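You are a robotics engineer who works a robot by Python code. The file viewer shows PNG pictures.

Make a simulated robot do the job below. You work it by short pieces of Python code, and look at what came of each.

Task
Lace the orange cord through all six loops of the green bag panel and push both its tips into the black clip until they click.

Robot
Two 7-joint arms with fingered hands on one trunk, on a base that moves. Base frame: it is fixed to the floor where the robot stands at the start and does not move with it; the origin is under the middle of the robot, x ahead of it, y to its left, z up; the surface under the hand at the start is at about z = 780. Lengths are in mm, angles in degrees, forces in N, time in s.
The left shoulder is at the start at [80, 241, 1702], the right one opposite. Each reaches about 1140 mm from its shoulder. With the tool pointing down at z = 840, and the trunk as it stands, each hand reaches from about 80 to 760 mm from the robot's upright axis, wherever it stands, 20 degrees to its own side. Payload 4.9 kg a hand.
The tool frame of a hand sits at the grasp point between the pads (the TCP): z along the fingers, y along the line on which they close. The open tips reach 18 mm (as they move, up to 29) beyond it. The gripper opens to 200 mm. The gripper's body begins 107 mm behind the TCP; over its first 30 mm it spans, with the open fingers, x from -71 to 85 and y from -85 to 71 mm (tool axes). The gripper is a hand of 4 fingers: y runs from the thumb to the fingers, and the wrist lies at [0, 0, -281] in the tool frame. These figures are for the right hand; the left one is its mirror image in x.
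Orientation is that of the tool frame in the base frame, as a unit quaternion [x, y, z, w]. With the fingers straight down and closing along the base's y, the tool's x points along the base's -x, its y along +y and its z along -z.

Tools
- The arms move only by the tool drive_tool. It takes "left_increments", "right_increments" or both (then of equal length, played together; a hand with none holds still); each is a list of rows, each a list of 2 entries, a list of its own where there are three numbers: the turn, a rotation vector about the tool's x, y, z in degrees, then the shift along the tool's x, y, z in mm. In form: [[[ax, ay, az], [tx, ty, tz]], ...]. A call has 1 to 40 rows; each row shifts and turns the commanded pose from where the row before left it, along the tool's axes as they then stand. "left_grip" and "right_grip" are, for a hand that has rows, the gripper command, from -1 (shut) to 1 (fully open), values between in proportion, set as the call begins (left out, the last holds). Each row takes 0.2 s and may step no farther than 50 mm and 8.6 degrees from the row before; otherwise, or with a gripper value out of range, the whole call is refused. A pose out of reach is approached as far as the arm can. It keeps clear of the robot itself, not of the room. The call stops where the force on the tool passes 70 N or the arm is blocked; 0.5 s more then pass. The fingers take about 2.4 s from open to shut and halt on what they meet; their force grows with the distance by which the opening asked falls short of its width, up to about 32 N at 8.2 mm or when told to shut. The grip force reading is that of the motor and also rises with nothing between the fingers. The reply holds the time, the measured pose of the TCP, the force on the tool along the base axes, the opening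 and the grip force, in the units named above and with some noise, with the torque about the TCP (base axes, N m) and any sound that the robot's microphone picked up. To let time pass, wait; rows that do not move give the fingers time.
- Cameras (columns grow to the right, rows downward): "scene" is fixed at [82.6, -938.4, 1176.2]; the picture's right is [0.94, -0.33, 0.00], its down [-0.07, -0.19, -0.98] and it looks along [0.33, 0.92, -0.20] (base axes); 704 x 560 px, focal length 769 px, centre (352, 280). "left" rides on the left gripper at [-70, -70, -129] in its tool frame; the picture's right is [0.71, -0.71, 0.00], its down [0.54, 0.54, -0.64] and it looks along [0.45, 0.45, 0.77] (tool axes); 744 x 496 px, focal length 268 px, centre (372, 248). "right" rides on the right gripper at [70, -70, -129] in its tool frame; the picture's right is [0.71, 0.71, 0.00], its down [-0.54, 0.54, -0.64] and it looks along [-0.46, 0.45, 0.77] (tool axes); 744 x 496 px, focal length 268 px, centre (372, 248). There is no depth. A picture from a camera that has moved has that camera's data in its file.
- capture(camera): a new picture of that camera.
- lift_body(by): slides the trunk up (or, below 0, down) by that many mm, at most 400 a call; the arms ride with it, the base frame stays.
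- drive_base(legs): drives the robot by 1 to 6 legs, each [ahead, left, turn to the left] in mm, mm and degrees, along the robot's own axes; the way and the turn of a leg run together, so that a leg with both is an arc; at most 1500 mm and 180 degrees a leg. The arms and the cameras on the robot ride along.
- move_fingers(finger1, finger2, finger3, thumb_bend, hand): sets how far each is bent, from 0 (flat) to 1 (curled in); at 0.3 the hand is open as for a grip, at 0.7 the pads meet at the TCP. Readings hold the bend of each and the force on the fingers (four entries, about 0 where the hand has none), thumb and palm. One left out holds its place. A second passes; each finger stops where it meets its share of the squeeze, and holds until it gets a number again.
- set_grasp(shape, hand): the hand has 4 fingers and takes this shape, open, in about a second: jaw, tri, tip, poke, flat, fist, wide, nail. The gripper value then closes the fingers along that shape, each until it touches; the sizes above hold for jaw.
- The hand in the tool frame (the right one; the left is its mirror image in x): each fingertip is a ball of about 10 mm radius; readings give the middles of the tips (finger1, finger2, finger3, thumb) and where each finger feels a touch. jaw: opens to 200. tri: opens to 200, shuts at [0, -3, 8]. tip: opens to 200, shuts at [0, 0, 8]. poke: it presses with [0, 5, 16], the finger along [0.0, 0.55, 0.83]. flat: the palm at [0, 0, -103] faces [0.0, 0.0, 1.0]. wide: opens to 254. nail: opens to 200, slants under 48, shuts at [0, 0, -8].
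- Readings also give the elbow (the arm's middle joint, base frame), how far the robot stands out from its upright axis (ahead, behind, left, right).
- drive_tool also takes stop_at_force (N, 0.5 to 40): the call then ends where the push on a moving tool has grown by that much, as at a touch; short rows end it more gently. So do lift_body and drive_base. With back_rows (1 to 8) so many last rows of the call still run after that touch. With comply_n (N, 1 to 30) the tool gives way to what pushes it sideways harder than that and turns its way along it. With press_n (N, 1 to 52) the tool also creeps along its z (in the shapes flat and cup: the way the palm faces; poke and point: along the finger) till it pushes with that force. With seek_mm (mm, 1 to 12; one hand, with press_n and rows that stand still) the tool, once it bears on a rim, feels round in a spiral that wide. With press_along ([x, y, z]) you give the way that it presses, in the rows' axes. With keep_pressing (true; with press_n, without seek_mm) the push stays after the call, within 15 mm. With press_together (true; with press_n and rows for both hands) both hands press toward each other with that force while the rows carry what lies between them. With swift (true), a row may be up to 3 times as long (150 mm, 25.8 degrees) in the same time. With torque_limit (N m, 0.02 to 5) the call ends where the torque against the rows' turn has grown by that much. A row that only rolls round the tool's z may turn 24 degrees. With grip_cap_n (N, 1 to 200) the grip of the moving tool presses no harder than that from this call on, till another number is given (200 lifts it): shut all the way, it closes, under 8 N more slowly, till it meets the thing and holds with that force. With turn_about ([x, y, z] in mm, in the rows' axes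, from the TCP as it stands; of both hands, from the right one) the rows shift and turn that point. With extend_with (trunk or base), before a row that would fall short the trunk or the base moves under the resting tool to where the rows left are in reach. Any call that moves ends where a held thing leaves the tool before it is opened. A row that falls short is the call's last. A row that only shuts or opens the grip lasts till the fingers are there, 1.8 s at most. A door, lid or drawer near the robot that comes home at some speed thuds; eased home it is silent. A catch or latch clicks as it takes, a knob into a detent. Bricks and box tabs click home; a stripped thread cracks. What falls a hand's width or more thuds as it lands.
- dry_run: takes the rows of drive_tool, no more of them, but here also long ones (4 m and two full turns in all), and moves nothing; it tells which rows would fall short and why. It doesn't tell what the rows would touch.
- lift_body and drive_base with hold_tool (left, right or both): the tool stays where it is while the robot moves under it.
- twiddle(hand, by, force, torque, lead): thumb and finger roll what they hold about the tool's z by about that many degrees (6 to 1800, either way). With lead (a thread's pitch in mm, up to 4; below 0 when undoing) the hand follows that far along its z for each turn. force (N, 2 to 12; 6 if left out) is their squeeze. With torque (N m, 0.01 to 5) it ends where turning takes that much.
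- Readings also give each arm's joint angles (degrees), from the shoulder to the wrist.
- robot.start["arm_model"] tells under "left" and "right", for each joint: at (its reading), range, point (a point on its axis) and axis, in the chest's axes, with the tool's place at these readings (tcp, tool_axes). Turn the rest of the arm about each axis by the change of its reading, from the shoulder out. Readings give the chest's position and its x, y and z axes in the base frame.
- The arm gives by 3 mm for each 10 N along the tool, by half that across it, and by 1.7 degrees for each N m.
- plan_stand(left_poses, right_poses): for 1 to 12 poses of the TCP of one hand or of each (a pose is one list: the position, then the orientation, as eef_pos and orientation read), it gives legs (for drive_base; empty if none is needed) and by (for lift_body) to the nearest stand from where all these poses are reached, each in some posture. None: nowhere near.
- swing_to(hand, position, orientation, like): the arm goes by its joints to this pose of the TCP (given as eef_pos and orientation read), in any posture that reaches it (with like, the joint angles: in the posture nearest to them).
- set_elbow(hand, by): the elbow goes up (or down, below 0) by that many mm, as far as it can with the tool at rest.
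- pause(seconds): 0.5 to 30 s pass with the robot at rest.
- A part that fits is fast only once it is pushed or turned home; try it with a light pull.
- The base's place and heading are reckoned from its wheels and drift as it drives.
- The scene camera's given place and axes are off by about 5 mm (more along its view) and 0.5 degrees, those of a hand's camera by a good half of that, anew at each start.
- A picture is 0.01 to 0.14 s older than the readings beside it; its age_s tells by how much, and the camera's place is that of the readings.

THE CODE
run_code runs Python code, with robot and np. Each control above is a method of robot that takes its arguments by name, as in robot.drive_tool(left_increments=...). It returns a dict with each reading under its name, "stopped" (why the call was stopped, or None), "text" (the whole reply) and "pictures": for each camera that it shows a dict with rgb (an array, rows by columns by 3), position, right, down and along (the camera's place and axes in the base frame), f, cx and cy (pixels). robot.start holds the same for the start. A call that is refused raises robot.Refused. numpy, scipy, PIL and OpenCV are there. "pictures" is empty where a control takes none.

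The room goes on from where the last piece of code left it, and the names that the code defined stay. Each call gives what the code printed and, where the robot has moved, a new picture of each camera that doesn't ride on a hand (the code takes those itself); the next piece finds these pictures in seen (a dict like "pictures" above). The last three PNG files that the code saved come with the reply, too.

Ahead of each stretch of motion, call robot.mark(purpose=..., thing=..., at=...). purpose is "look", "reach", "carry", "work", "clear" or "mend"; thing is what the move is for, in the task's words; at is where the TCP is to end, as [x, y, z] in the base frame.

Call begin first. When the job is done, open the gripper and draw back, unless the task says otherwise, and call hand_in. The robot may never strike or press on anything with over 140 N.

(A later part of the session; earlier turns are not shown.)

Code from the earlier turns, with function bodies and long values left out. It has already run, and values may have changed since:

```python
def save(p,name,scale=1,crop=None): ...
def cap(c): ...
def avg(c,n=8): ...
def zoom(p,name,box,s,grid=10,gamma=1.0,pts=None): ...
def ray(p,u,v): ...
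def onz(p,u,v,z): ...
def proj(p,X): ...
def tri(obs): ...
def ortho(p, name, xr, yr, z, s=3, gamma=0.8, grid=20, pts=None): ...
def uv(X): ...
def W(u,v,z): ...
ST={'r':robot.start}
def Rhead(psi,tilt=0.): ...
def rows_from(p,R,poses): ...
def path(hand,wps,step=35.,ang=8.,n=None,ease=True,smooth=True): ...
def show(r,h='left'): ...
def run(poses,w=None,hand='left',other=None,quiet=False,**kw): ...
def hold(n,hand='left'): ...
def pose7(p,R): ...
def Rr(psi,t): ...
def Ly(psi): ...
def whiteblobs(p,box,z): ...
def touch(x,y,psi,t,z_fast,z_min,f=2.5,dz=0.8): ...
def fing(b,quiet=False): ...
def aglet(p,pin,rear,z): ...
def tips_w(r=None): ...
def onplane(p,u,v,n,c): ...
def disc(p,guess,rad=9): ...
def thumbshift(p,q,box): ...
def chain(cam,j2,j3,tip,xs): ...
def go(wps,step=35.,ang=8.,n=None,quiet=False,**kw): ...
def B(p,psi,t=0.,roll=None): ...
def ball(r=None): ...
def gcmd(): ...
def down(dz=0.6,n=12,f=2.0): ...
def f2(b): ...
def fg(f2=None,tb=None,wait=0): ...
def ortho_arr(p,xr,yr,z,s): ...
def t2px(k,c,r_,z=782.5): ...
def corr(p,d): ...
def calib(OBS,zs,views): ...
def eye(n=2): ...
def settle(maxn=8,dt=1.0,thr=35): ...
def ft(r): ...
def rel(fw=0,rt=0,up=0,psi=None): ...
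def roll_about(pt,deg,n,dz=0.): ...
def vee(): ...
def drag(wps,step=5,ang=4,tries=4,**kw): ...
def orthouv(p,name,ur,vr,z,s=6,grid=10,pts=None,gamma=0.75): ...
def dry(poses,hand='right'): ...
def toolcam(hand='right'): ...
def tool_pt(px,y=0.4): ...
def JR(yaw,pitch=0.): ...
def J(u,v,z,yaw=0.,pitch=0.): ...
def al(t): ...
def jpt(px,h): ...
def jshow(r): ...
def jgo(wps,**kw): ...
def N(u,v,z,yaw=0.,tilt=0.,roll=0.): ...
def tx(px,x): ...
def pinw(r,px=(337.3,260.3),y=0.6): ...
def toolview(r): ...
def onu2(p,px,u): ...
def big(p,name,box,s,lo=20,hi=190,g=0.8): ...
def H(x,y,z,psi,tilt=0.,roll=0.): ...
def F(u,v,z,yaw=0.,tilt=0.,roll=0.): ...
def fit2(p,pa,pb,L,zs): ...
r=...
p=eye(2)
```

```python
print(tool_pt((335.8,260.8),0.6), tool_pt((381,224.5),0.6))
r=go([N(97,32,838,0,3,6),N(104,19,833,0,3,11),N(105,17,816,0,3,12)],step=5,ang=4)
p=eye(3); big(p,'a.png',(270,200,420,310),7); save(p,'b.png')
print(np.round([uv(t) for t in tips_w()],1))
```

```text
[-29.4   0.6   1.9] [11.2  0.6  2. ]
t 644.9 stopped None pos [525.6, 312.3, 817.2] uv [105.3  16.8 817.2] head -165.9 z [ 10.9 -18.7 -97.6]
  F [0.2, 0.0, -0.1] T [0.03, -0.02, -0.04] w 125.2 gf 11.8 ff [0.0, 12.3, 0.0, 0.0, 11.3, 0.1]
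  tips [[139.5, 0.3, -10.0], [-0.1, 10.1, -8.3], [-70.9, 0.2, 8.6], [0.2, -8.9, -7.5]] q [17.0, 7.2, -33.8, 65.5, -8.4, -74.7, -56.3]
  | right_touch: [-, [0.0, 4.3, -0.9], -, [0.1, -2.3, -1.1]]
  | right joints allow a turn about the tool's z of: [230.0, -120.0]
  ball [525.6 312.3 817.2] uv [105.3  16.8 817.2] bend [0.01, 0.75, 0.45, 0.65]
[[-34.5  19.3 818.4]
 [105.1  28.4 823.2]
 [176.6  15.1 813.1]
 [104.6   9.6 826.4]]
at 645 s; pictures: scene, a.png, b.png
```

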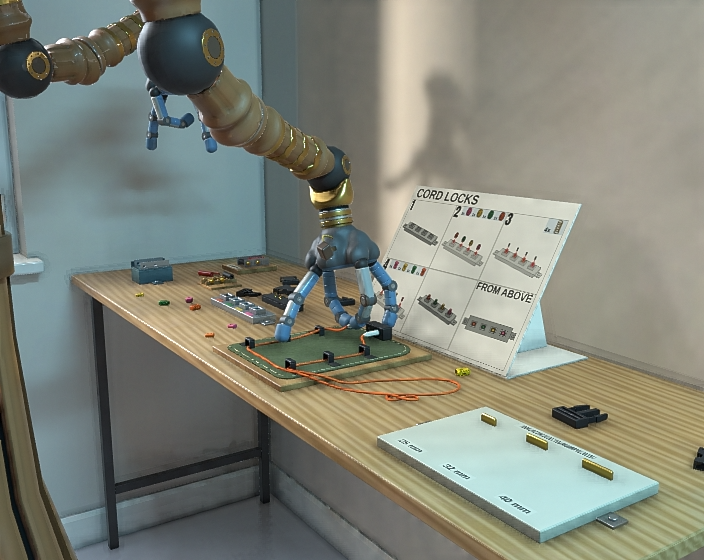

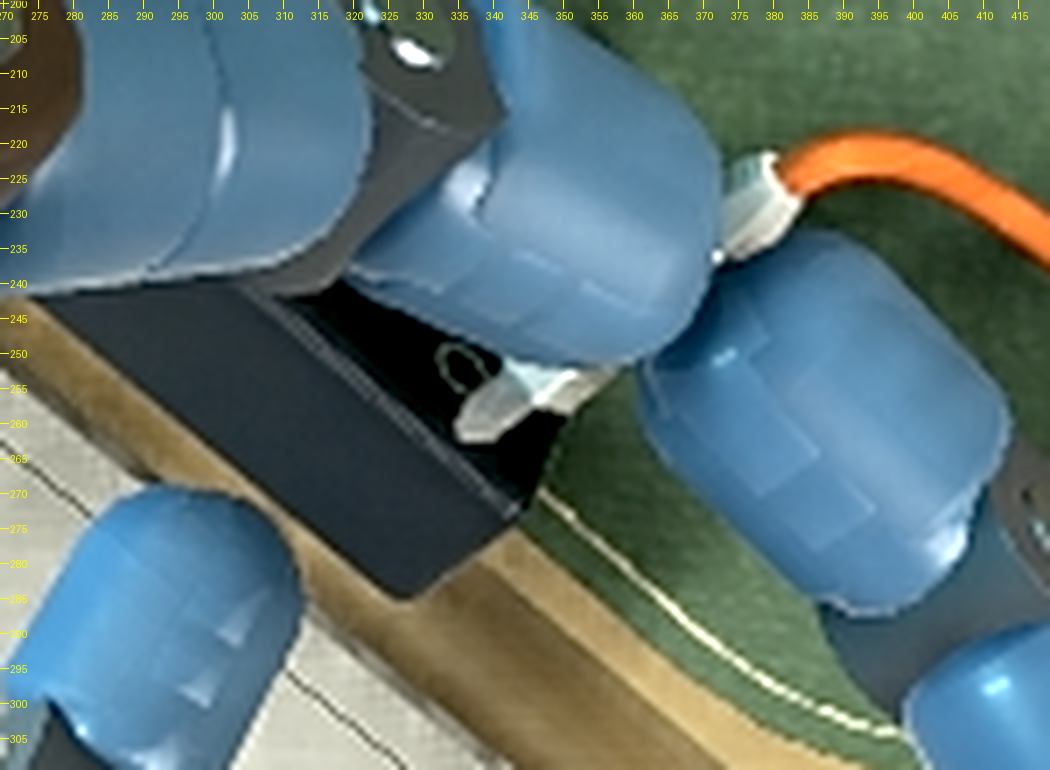

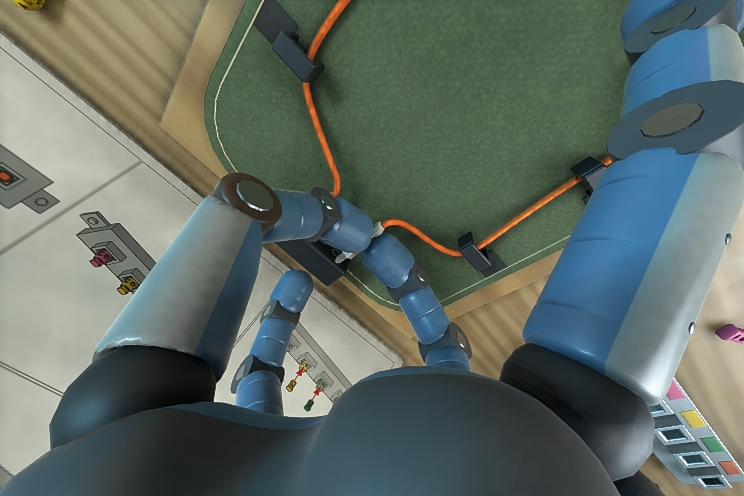

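```python
q=toolview(r)
for u in (139.5,140.5,141.5): print(u,onu2(p,(335.7,252.3),u),onu2(q,(335.7,252.3),u))
print('pin',uv(pinw(r,(335.8,260.8))))
# clip corners
for nm,px in [('top front left',(343.5,272.5)),('top rear left',(327,285.5))]: print(nm,uv(onz(q,*px,817)))
big(p,'a.png',(315,235,365,280),20,lo=5,hi=140)
ps=avg('scene',8); big(ps,'c.png',(335,305,400,350),15,lo=0,hi=255,g=0.7)
```

```text
139.5 [139.5  16.3 804.7] [139.5  15.8 804.3]
140.5 [140.5  16.6 803.4] [140.5  16.2 803. ]
141.5 [141.5  17.  802.1] [141.5  16.5 801.7]
pin [134.8  16.9 817. ]
top front left [137.9  26.7 817. ]
top rear left [156.6  27.4 817. ]
at 645 s; pictures: a.png, c.png
```

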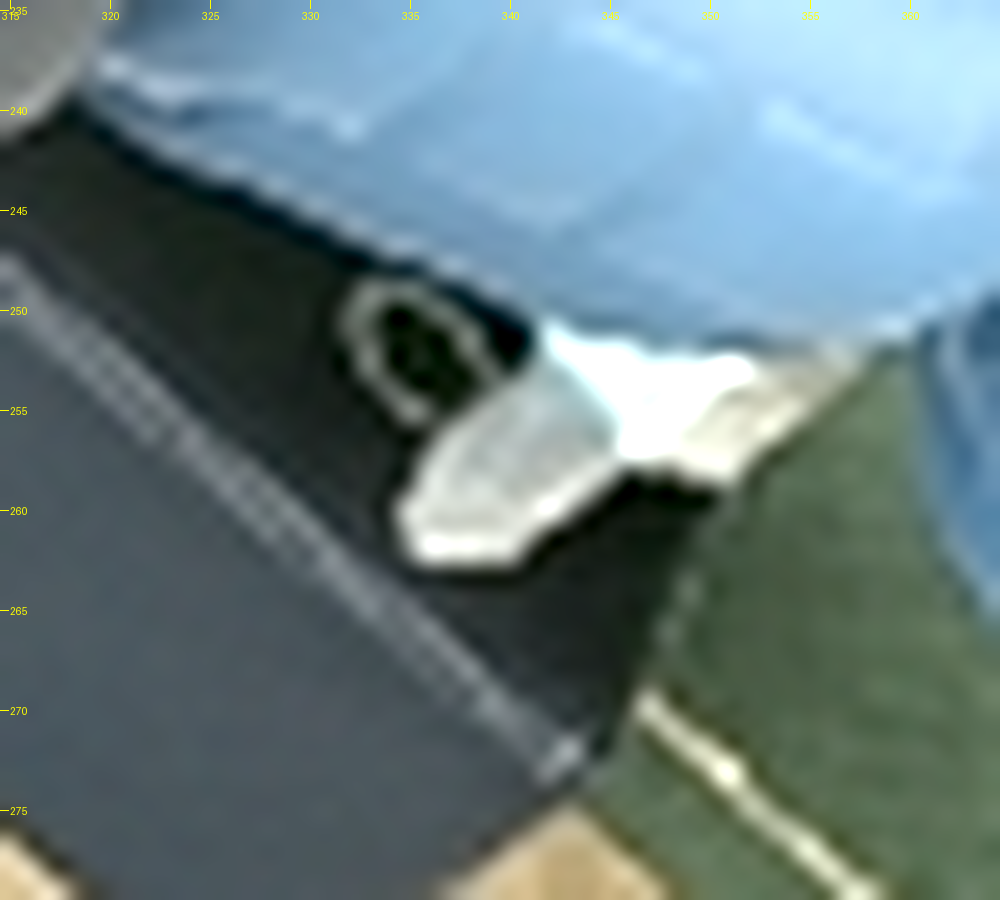

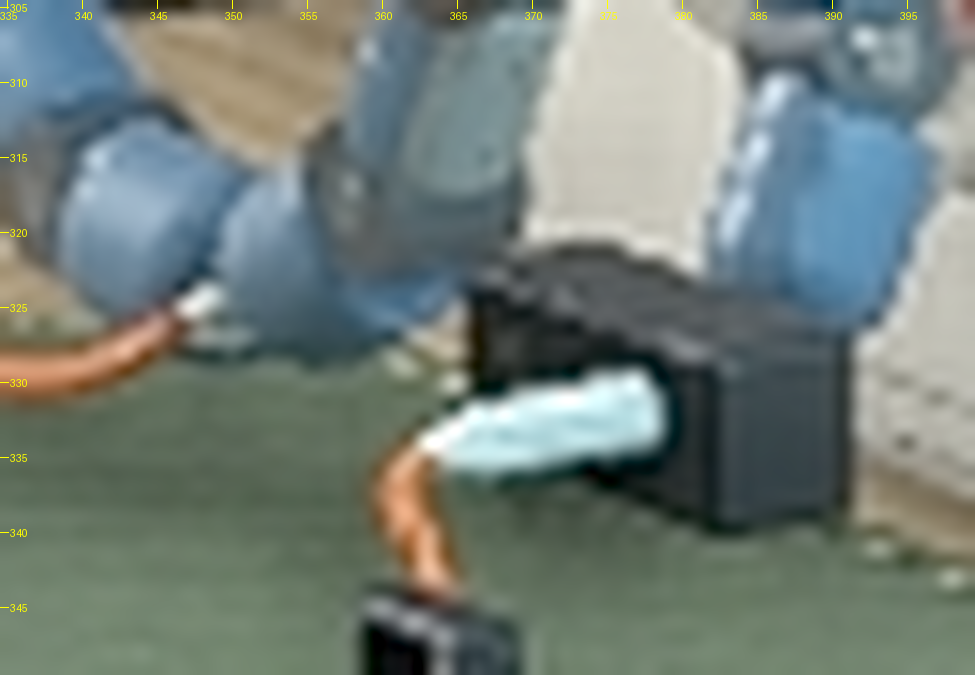

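```python
r=go([N(105.3,16,805,0,3,12)],step=2.5,ang=4)
p=eye(4); big(p,'a.png',(315,235,365,280),20,lo=5,hi=140)
ps=avg('scene',8); big(ps,'c.png',(335,305,400,350),15,lo=0,hi=255,g=0.7)
print(np.round([uv(t) for t in tips_w()],1)); print('pin',uv(pinw(r,(335.8,260.8))))
```

```text
t 646.3 stopped None pos [523.6, 311.5, 806.5] uv [103.2  16.5 806.5] head -166.0 z [ 10.8 -18.7 -97.6]
  F [0.7, 0.1, 0.0] T [-0.02, 0.02, 0.02] w 125.2 gf 11.8 ff [0.1, 12.3, 0.0, 0.0, 11.2, 0.0]
  tips [[139.5, 0.3, -10.0], [-0.1, 10.1, -8.3], [-70.9, 0.2, 8.6], [0.2, -8.9, -7.5]] q [16.4, 8.0, -34.0, 62.9, -8.0, -72.9, -55.5]
  | right_touch: [-, [-0.1, 4.5, -1.2], -, [0.9, -1.6, -0.4]]
  | right joints allow a turn about the tool's z of: [230.0, -120.0]
  ball [523.6 311.5 806.5] uv [103.2  16.5 806.5] bend [0.01, 0.75, 0.45, 0.65]
[[-36.6  19.3 807.7]
 [103.   28.1 812.5]
 [174.5  14.7 802.4]
 [102.4   9.3 815.7]]
pin [132.7  16.6 806.3]
at 646 s; pictures: scene, a.png, c.png
```

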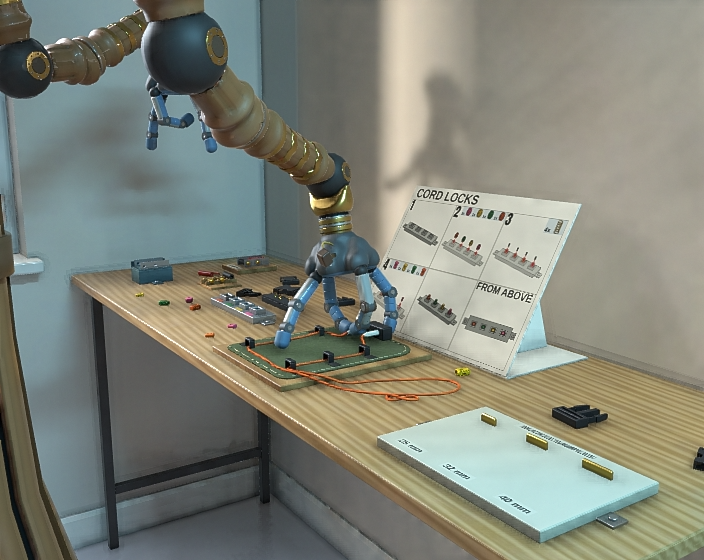

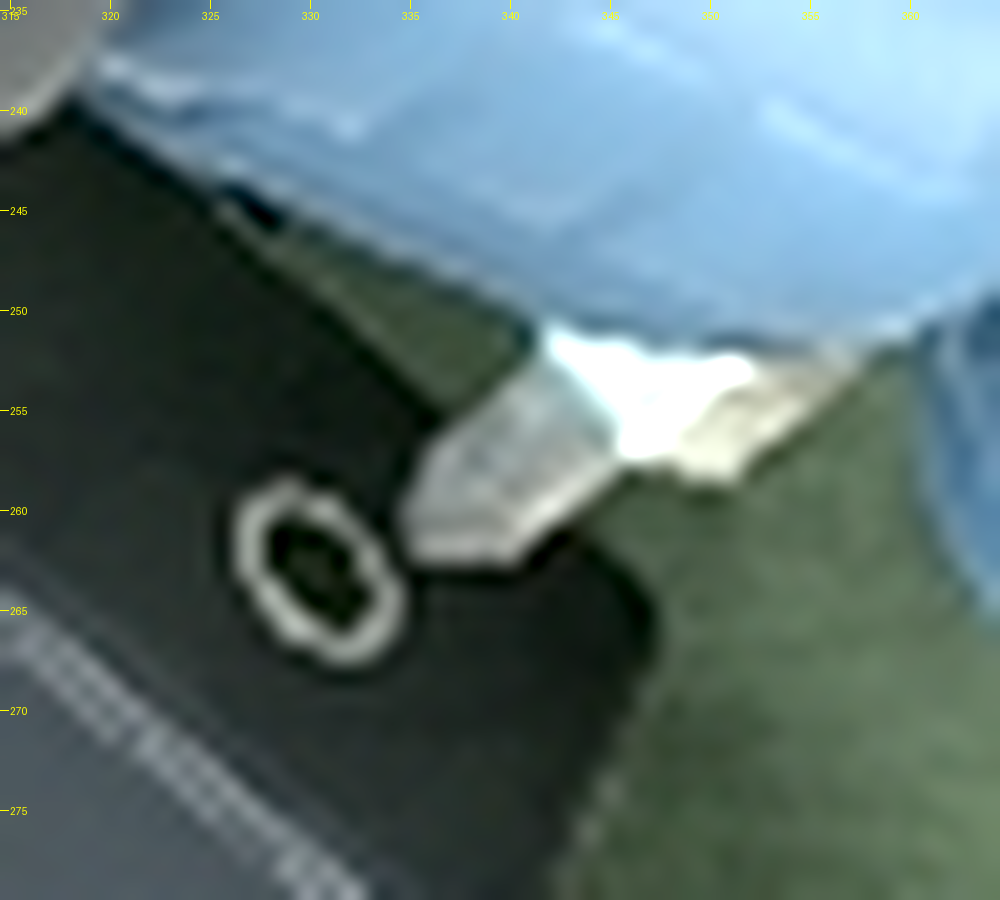

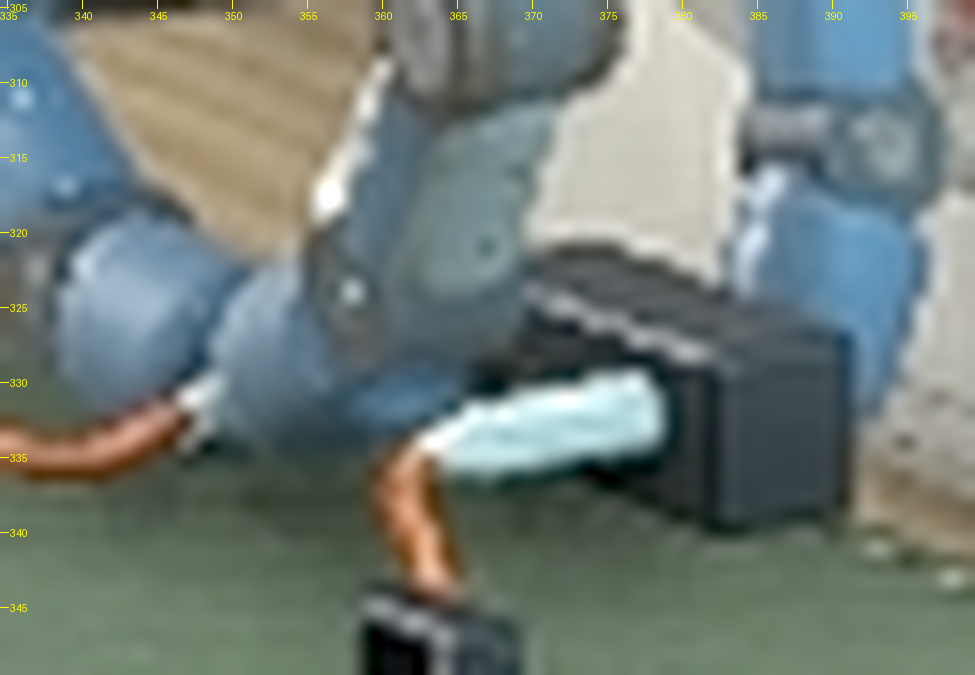

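```python
q=toolview(r); q['rgb']=p['rgb']
orthouv(q,'a.png',(-20,110),(-95,100),807,s=5.5)
big(p,'b.png',(265,225,365,310),10,lo=5,hi=140)
for u in (137.5,138.5,139.5,140.5): print(u,onu2(q,(330.5,263.0),u))
print('bottom edge',uv(onz(q,336,255.5,792.5)),uv(onz(q,326,245,792.5)))
for nm,X in [('A rear',W(108.5,-12.7,804)),('A front',W(140.5,-12.7,804)),('B rear',W(92.5,16.3,804))]: print(nm,proj(ps,X).round(1))
```

```text
137.5 [137.5  15.7 805.7]
138.5 [138.5  16.1 804.6]
139.5 [139.5  16.4 803.4]
140.5 [140.5  16.8 802.2]
bottom edge [140.1  17.7 792.5] [139.1   7.3 792.5]
A rear [364.4 339. ]
A front [379.2 336.3]
B rear [347.7 336.6]
at 646 s; pictures: a.png, b.png
```

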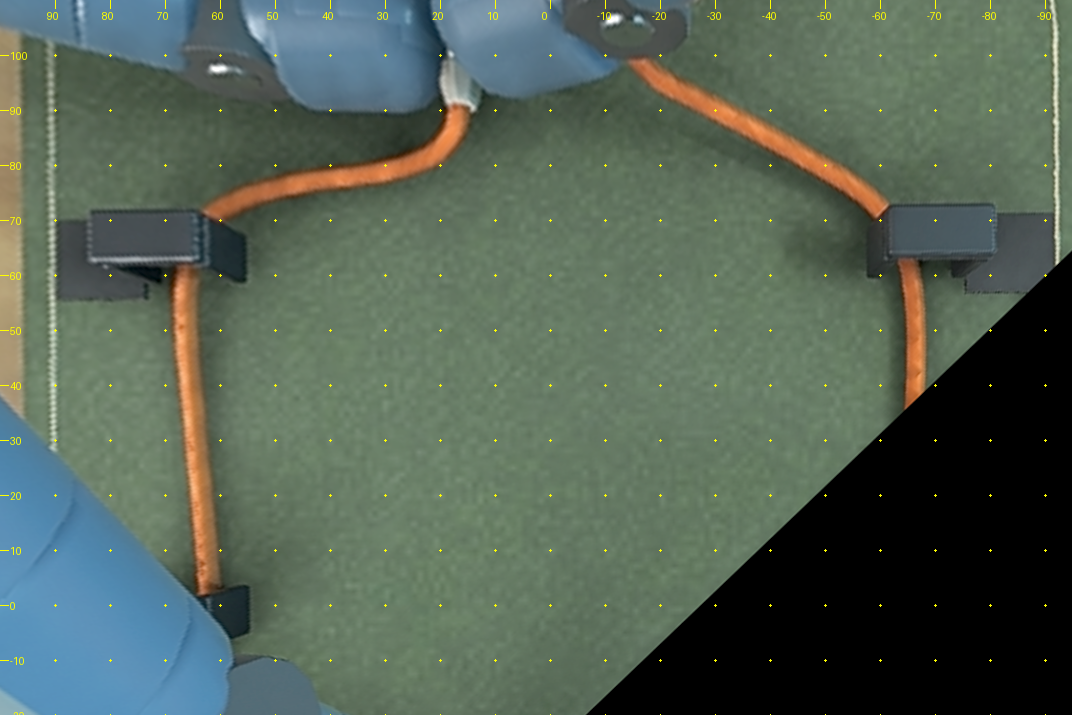

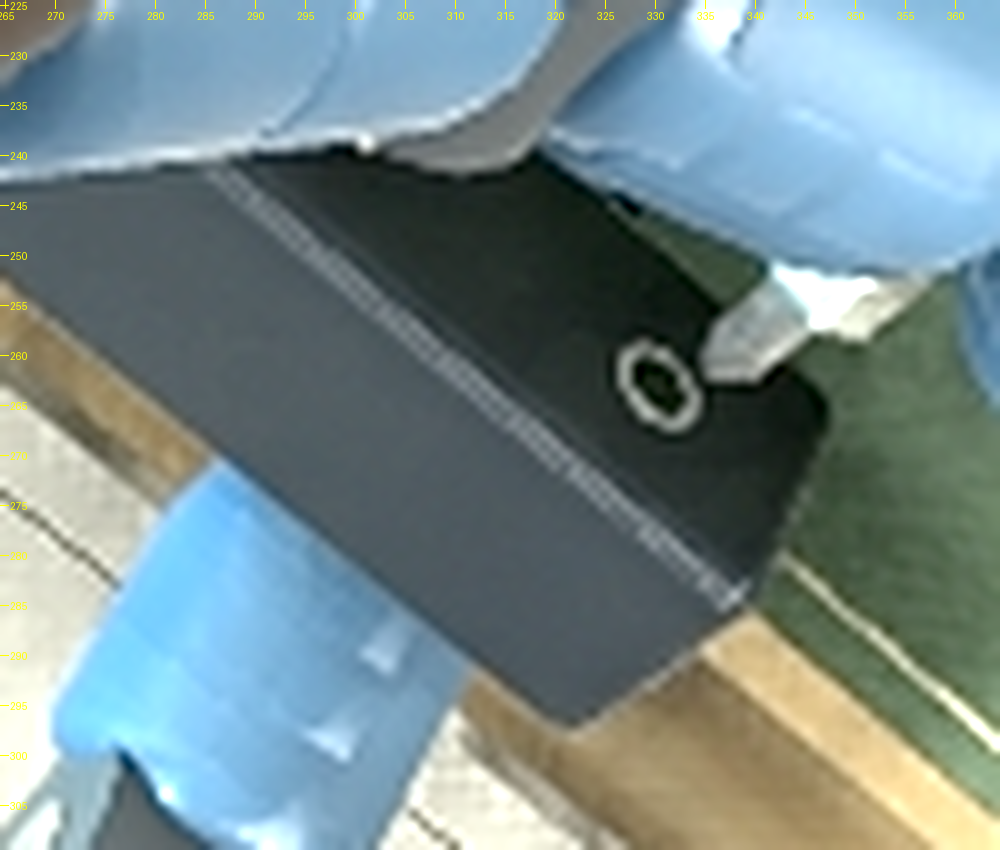

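```python
r=go([N(107,15.8,802.3,0,2.8,12),N(109.3,15.8,802.1,0,2.8,12)],step=1.6,ang=4)
p=eye(4); big(p,'a.png',(315,235,365,280),20,lo=5,hi=140)
ps=avg('scene',8); big(ps,'c.png',(335,305,400,350),15,lo=0,hi=255,g=0.7)
print(np.round([uv(t) for t in tips_w()],1)); print('pin',uv(pinw(r,(335.8,260.8))))
q=toolview(r); q['rgb']=p['rgb']; orthouv(q,'b.png',(50,110),(-95,100),807,s=5.5)
```

```text
t 647.9 stopped None pos [528.8, 310.2, 802.8] uv [107.9  14.  802.8] head -165.9 z [ 10.6 -19.7 -97.5]
  F [0.0, 0.0, 0.4] T [0.03, 0.03, 0.0] w 125.2 gf 11.8 ff [0.1, 12.3, 0.0, 0.0, 11.3, 0.1]
  tips [[139.5, 0.3, -10.0], [-0.1, 10.1, -8.3], [-70.9, 0.2, 8.6], [0.2, -8.9, -7.5]] q [15.7, 9.3, -34.2, 61.0, -7.4, -72.7, -55.0]
  | right_touch: [-, [-0.1, 4.3, -1.5], -, [0.9, -1.8, -1.6]]
  | right joints allow a turn about the tool's z of: [230.0, -120.0]
  ball [528.8 310.2 802.8] uv [107.9  14.  802.8] bend [0.01, 0.75, 0.45, 0.65]
[[-31.9  16.7 804.7]
 [107.7  25.6 808.7]
 [179.2  12.2 798.3]
 [107.2   6.9 812. ]]
pin [137.4  14.1 802.5]
at 648 s; pictures: scene, a.png, c.png, b.png
```

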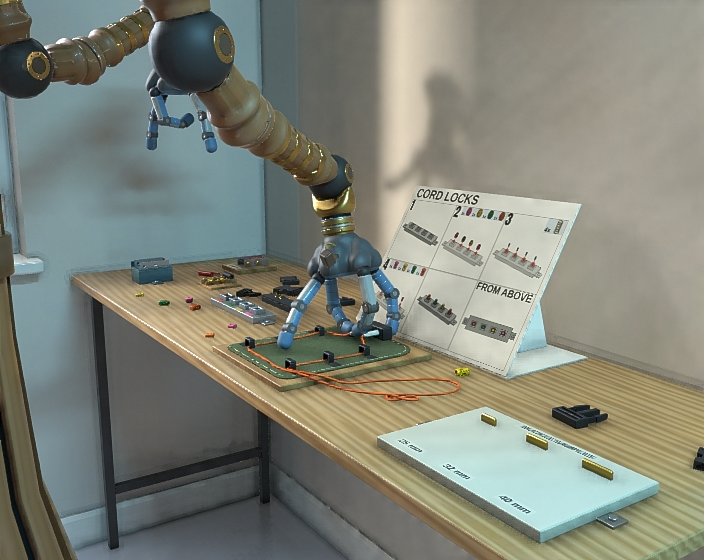

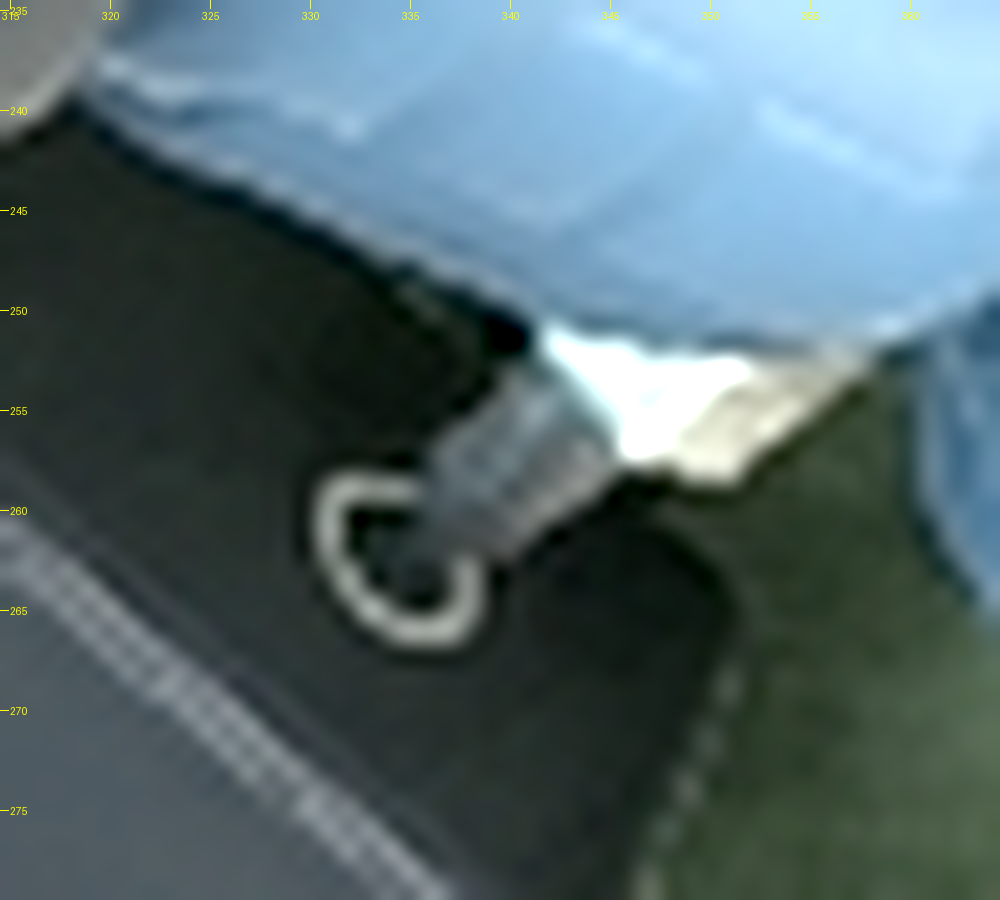

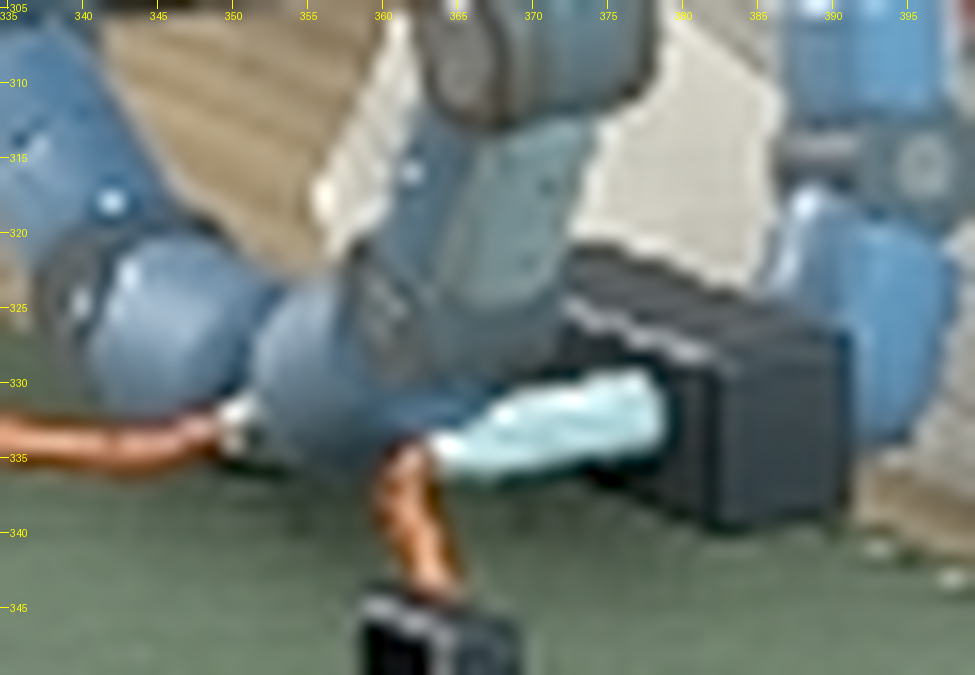

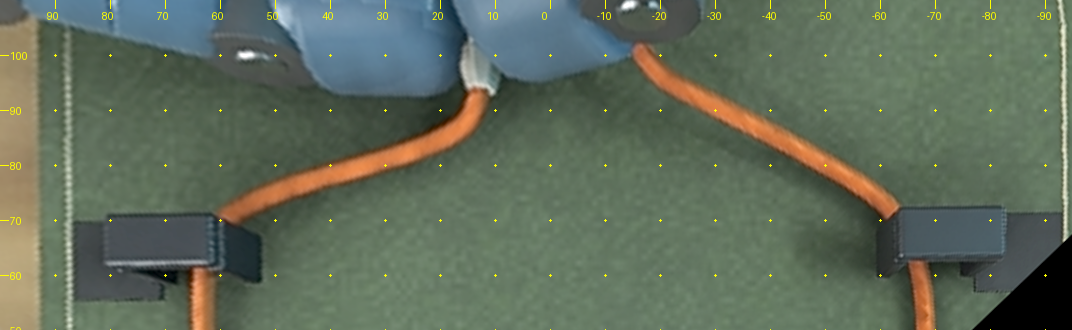

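```python
robot.mark(purpose='work',thing='push the second tip into the black clip until it clicks',at=W(121,16,803.5).tolist())
r=go([N(114.5,15.8,802.1,0,2.8,12)],step=1.0,ang=4)
p=eye(4); big(p,'a.png',(315,235,365,280),20,lo=5,hi=140)
print(np.round([uv(t) for t in tips_w()],1)); print('pin',uv(pinw(r,(335.8,260.8))))
```

```text
t 649.6 stopped None pos [533.0, 312.4, 803.0] uv [112.5  15.1 803. ] head -166.0 z [ 10.6 -19.7 -97.5]
  F [-2.8, -1.3, 0.7] T [0.02, -0.01, -0.01] w 125.2 gf 12.6 ff [0.0, 12.8, 0.1, 0.0, 13.0, 0.0]
  tips [[139.5, 0.3, -10.0], [-0.1, 10.1, -8.3], [-70.9, 0.2, 8.6], [0.2, -8.9, -7.5]] q [15.4, 10.0, -34.1, 60.2, -7.0, -72.5, -54.9]
  | right_touch: [-, [0.6, 2.7, -0.7], -, [-0.5, -1.7, -1.6]]
  | right joints allow a turn about the tool's z of: [230.0, -120.0]
  ball [533.  312.4 803. ] uv [112.5  15.1 803. ] bend [0.01, 0.75, 0.45, 0.65]
[[-27.3  18.  804.9]
 [112.3  26.7 808.9]
 [183.8  13.1 798.6]
 [111.8   8.  812.2]]
pin [142.   15.1 802.7]
at 650 s; pictures: scene, a.png
```

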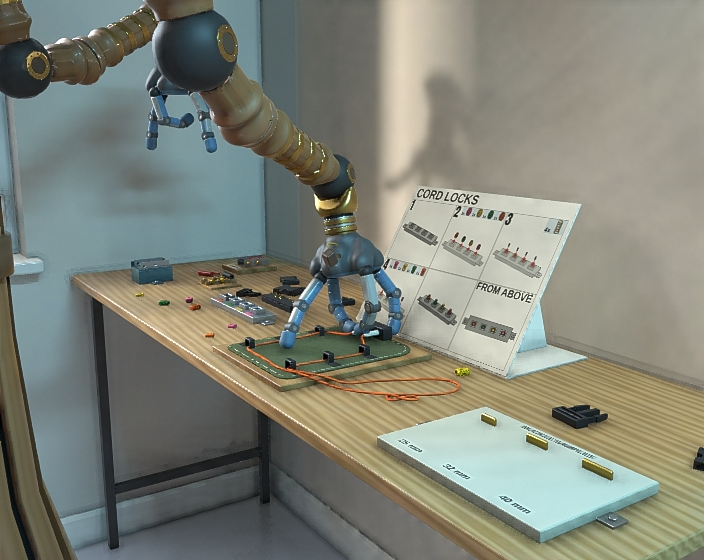

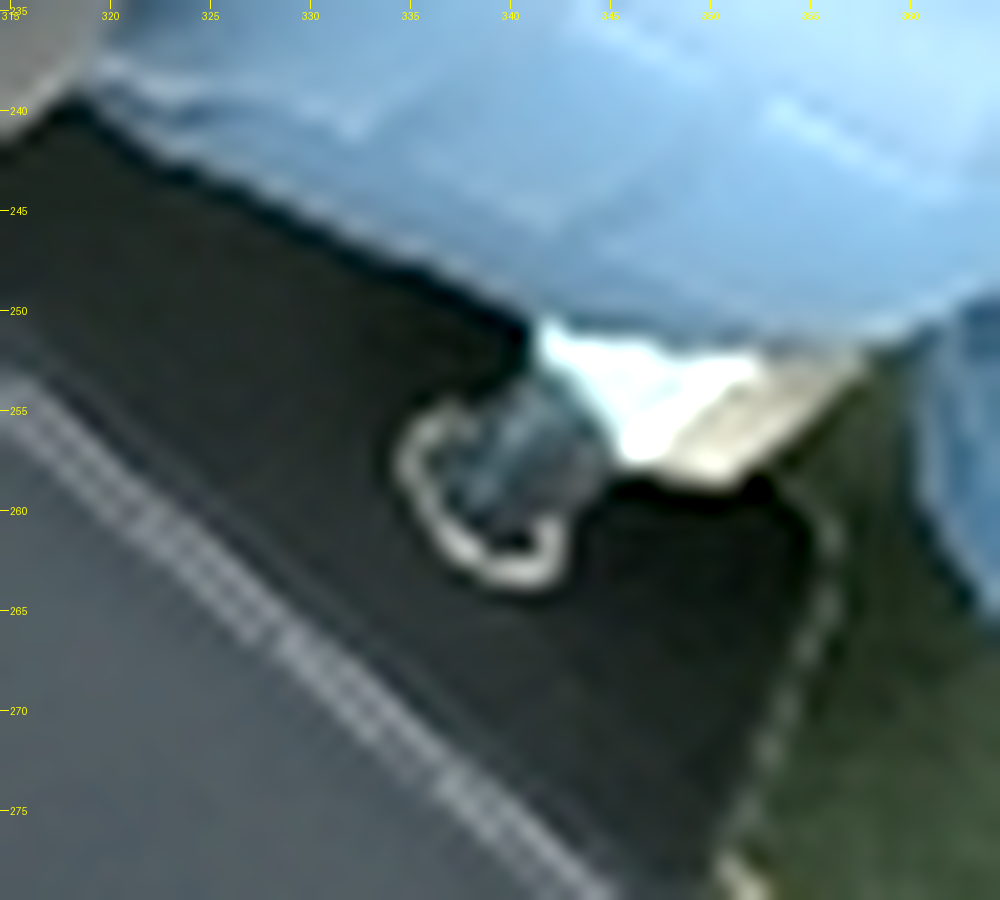

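```python
r=go([N(122.5,15.8,802.1,0,2.8,12)],step=1.0,ang=4)
p=eye(3); big(p,'a.png',(315,215,400,280),12,lo=5,hi=140)
print(np.round([uv(t) for t in tips_w()],1))
```

```text
t 651.7 stopped None pos [539.4, 314.1, 803.4] uv [119.2  15.1 803.4] head -166.1 z [ 10.3 -19.8 -97.5]
  F [-7.2, -4.0, 1.5] T [0.04, -0.04, -0.03] w 125.2 gf 13.8 ff [0.0, 12.9, 0.0, 0.1, 14.0, 0.0]
  tips [[139.5, 0.3, -10.0], [2.3, 10.4, -7.6], [-70.9, 0.2, 8.6], [0.2, -8.9, -7.5]] q [15.1, 10.9, -34.1, 59.2, -6.4, -72.4, -54.8]
  | right_touch: [-, [4.2, 3.3, -1.6], -, [1.6, -2.4, -2.1]]
  | right joints allow a turn about the tool's z of: [230.0, -120.0]
  ball [539.4 314.1 803.4] uv [119.2  15.1 803.4] bend [0.01, 0.75, 0.45, 0.65]
[[-20.7  18.4 805.5]
 [116.6  26.9 808.4]
 [190.4  13.  798.8]
 [118.4   8.1 812.6]]
at 652 s; pictures: scene, a.png
```

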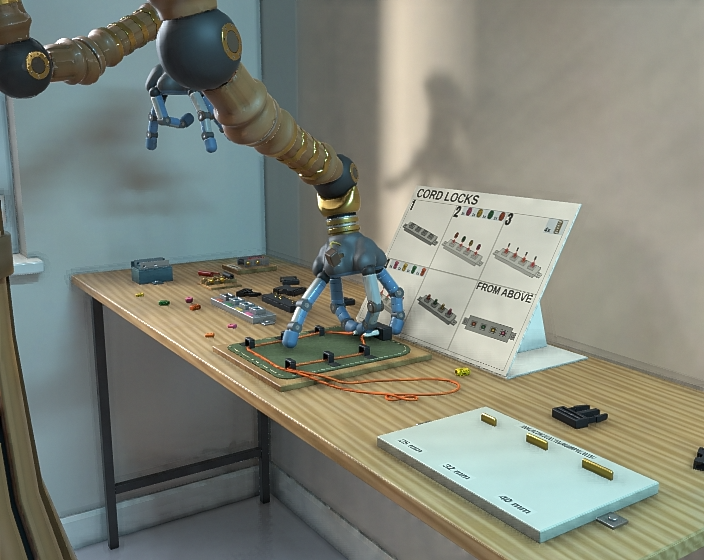

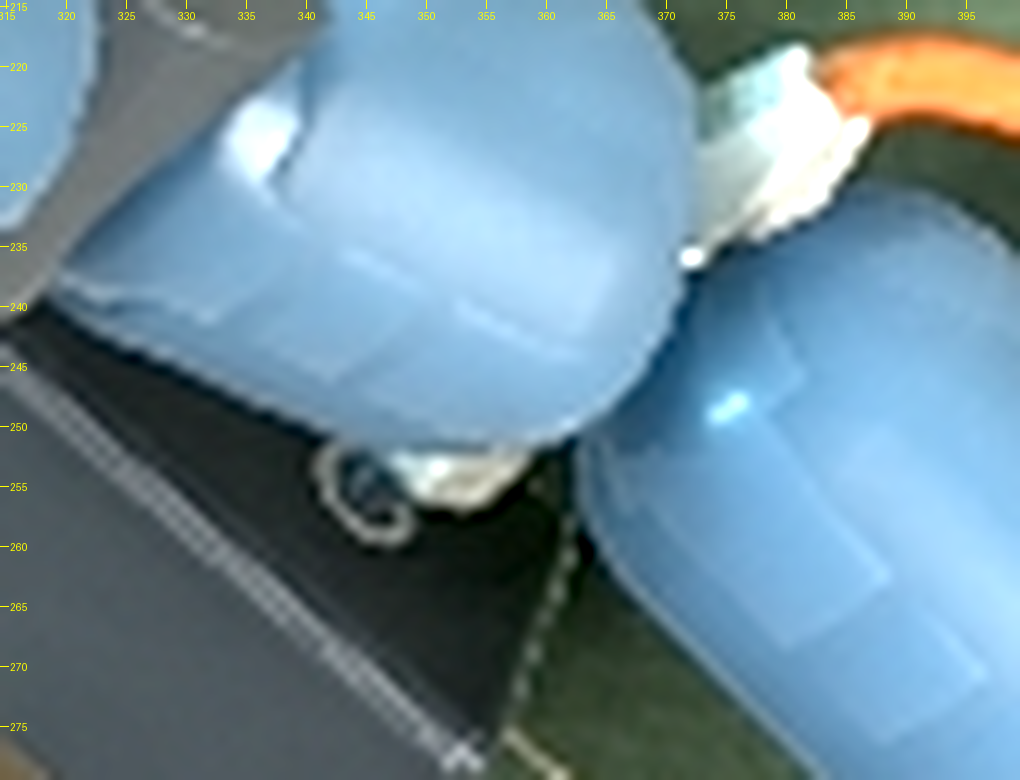

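```python
r=go([N(127.5,15.3,802.3,0,2.8,12)],step=0.9,ang=4)
p=eye(3); big(p,'a.png',(315,215,400,280),12,lo=5,hi=140)
print(np.round([uv(t) for t in tips_w()],1))
```

```text
t 653.3 stopped None pos [544.8, 314.6, 804.7] uv [124.5  14.3 804.7] head -166.2 z [ 10.1 -19.2 -97.6]
  F [-6.9, -1.8, 1.6] T [0.0, -0.04, 0.02] w 125.2 gf 13.7 ff [0.1, 13.0, 0.1, 0.0, 14.3, 0.1]
  tips [[139.5, 0.3, -10.0], [3.3, 9.9, -7.4], [-70.9, 0.2, 8.6], [0.2, -8.9, -7.5]] q [15.0, 11.6, -34.0, 58.5, -5.7, -72.2, -54.9]
  | right_touch: [-, [4.1, 2.5, -1.8], -, [1.9, -1.7, -1.4]]
  | right joints allow a turn about the tool's z of: [230.0, -120.0]
  | heard: snap
  ball [544.8 314.6 804.7] uv [124.5  14.3 804.7] bend [0.01, 0.75, 0.45, 0.65]
[[-15.3  17.6 807. ]
 [121.   25.6 809.7]
 [195.7  12.2 800. ]
 [123.8   7.2 813.9]]
at 653 s; pictures: scene, a.png
```

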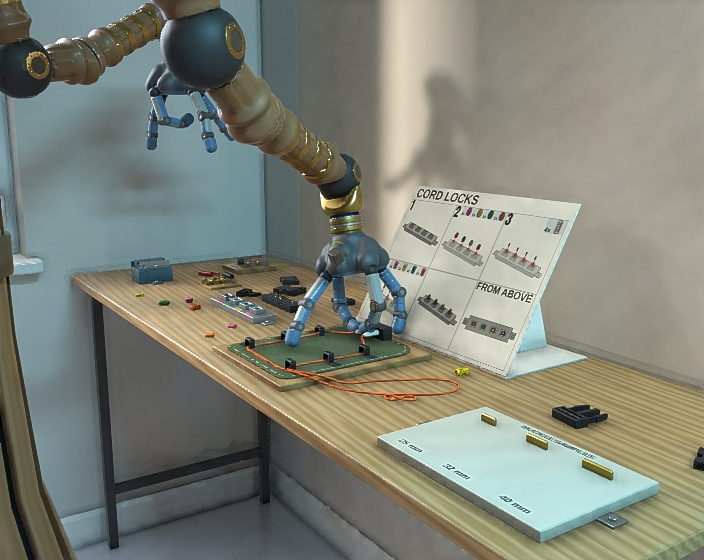

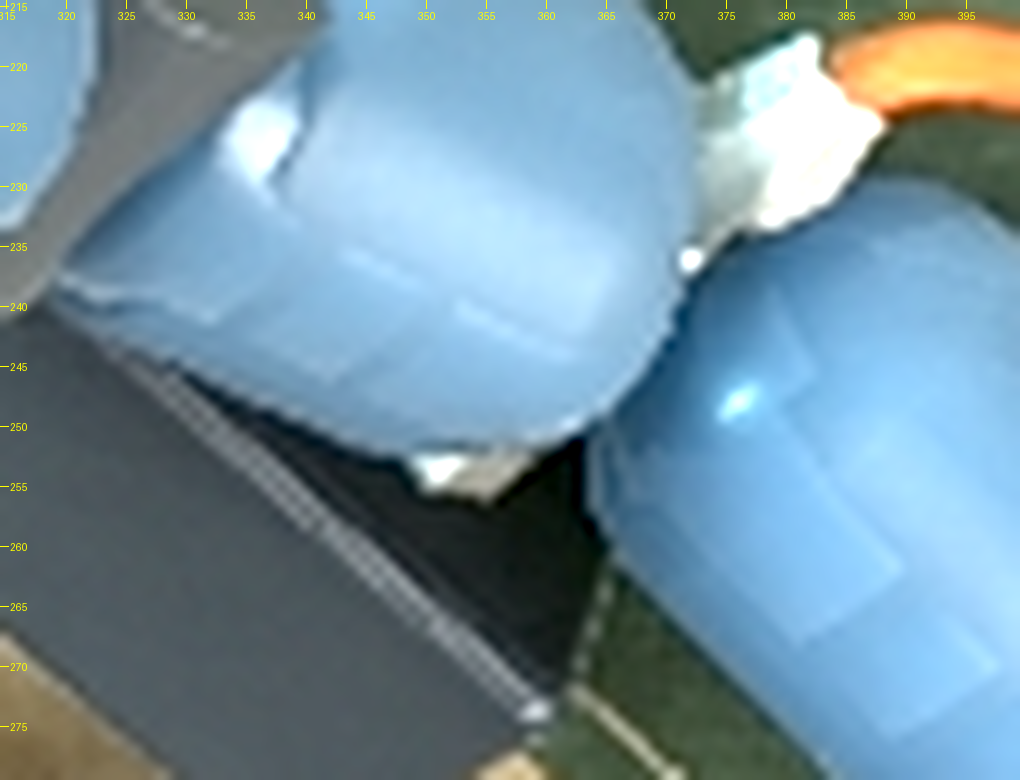

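```python
robot.mark(purpose='work',thing='light pull to check that the second tip holds in the clip',at=W(116,15.3,803.5).tolist())
r=go([N(113.5,15.3,802.3,0,2.8,12)],step=2.0,ang=4)
p=eye(3); big(p,'a.png',(315,215,400,280),12,lo=5,hi=140)
```

```text
t 655.4 stopped None pos [536.1, 312.8, 805.5] uv [115.6  14.7 805.5] head -166.2 z [ 10.4 -19.  -97.6]
  F [6.5, 2.8, -1.0] T [0.0, 0.03, 0.03] w 125.2 gf 12.4 ff [0.0, 13.3, 0.0, 0.0, 12.1, 0.0]
  tips [[139.5, 0.3, -10.0], [-1.9, 9.6, -7.7], [-70.9, 0.2, 8.6], [0.2, -8.9, -7.5]] q [15.5, 9.9, -33.8, 60.7, -6.9, -72.6, -55.2]
  | right_touch: [-, [-3.2, 3.1, -1.4], -, [-2.1, -2.3, -0.5]]
  | right joints allow a turn about the tool's z of: [230.0, -120.0]
  ball [536.1 312.8 805.5] uv [115.6  14.7 805.5] bend [0.01, 0.75, 0.45, 0.65]
at 655 s; pictures: scene, a.png
```

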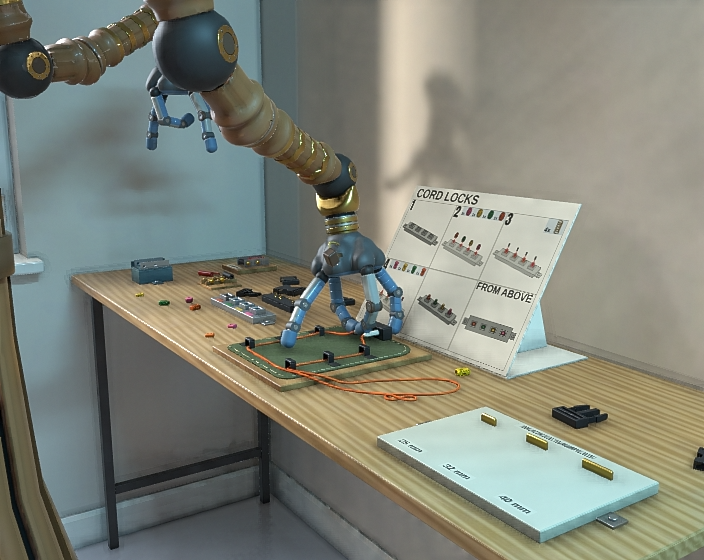

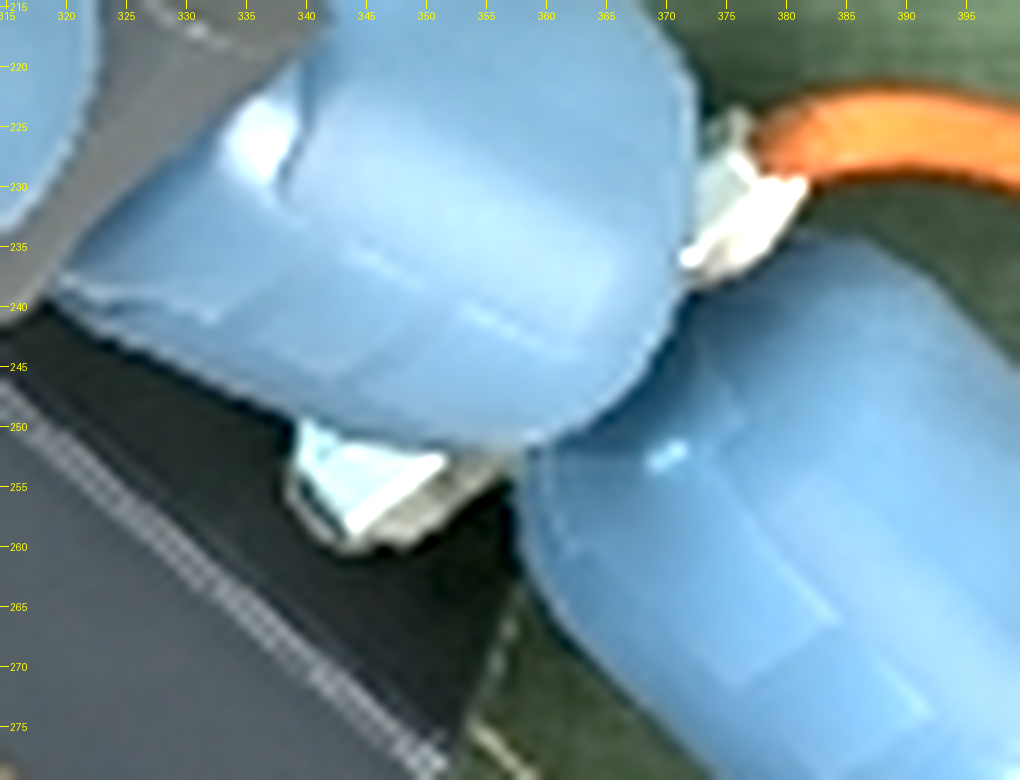

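```python
robot.mark(purpose='clear',thing='let go of the second tip',at=W(119,15.3,803.5).tolist())
r=go([N(119.5,15.3,802.3,0,2.8,12)],step=2.0,ang=4,grip_cap_n=4)
r=robot.move_fingers(finger2=0.71,thumb_bend=0.59,hand='right'); ST['r']=r; ft(r); print(r['right_force'])
p=eye(2); big(p,'a.png',(300,195,420,290),8,lo=5,hi=200)
print(np.round([uv(t) for t in tips_w()],1))
```

```text
t 656.4 stopped None pos [537.6, 313.0, 804.0] uv [117.1  14.5 804. ] head -166.2 z [ 10.1 -19.2 -97.6]
  F [-3.8, -0.8, 0.6] T [0.02, -0.03, -0.01] w 125.6 gf 9.1 ff [0.1, 9.3, 0.0, 0.0, 9.1, 0.0]
  tips [[139.5, 0.3, -10.0], [-1.2, 10.6, -8.2], [-70.9, 0.2, 8.6], [0.2, -8.9, -7.5]] q [15.2, 10.5, -33.9, 59.7, -6.4, -72.4, -55.0]
  | right_touch: [-, [-0.5, 3.3, -1.6], -, [1.4, -2.6, -1.5]]
  | right joints allow a turn about the tool's z of: [230.0, -120.0]
  ball [537.6 313.  804. ] uv [117.1  14.5 804. ] bend [0.01, 0.75, 0.46, 0.65]
657.7 None fingers [0.01, 0.75, 0.46, 0.64] [[139.5, 0.3, -10.0], [-0.1, 7.2, -7.8], [-70.9, 0.2, 8.6], [0.4, -14.8, -6.3]] [0.0, 2.5, 0.1, 0.1, 0.4, 0.0] 125.9
[-1.3, 2.0, 2.5]
[[-20.5  19.  807.4]
 [119.1  24.4 811.2]
 [190.5  13.7 800.4]
 [118.3   2.6 814.3]]
at 658 s; pictures: scene, a.png
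```

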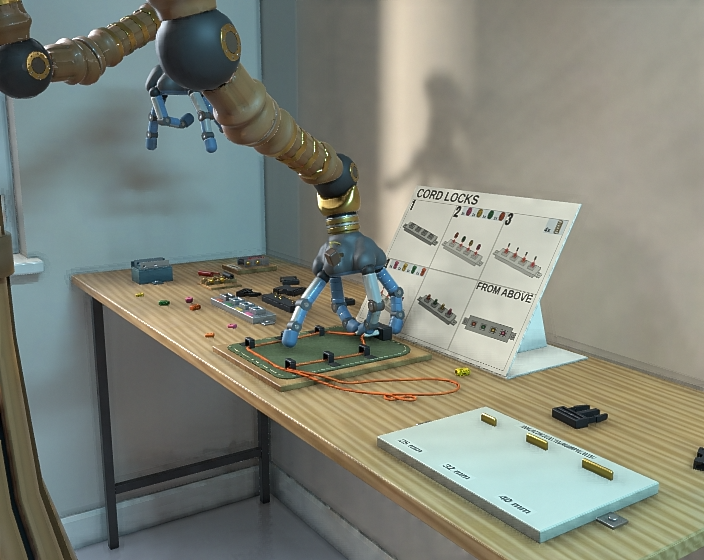

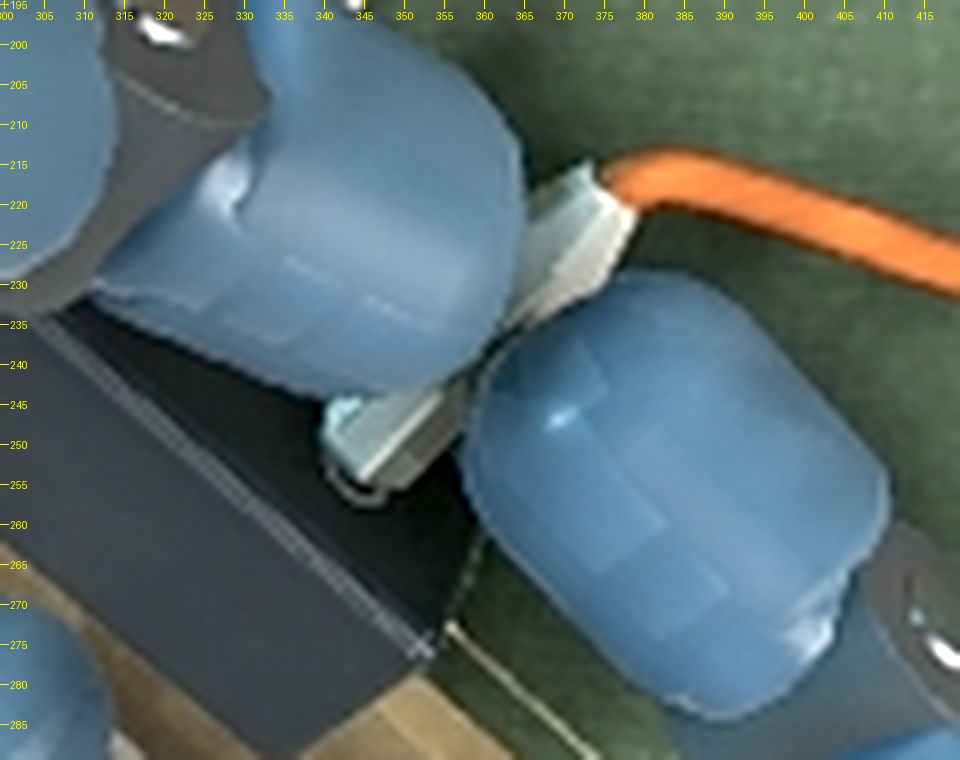

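```python
r=robot.move_fingers(finger2=0.56,thumb_bend=0.54,hand='right'); ST['r']=r; ft(r); print(r['right_force'])
for l in r['text'].split('\n'):
    if 'heard' in l or 'touch' in l: print(l)
p=eye(2); big(p,'a.png',(300,195,420,290),8,lo=5,hi=200)
print(np.round([uv(t) for t in tips_w()],1))
```

```text
659.0 None fingers [0.01, 0.72, 0.46, 0.61] [[139.5, 0.3, -10.0], [0.2, 15.3, -3.5], [-70.9, 0.2, 8.6], [0.1, -19.7, -8.1]] [0.1, 0.0, 0.1, 0.0, 0.8, 0.0] 126.6
[-0.3, -0.3, -0.3]
right_touch: [-, -, -, [0.0, -26.4, 0.5]]
[[-20.6  18.5 806.4]
 [119.1  30.9 804.3]
 [190.4  13.2 799.4]
 [118.3  -2.3 816.1]]
at 659 s; pictures: scene, a.png
```

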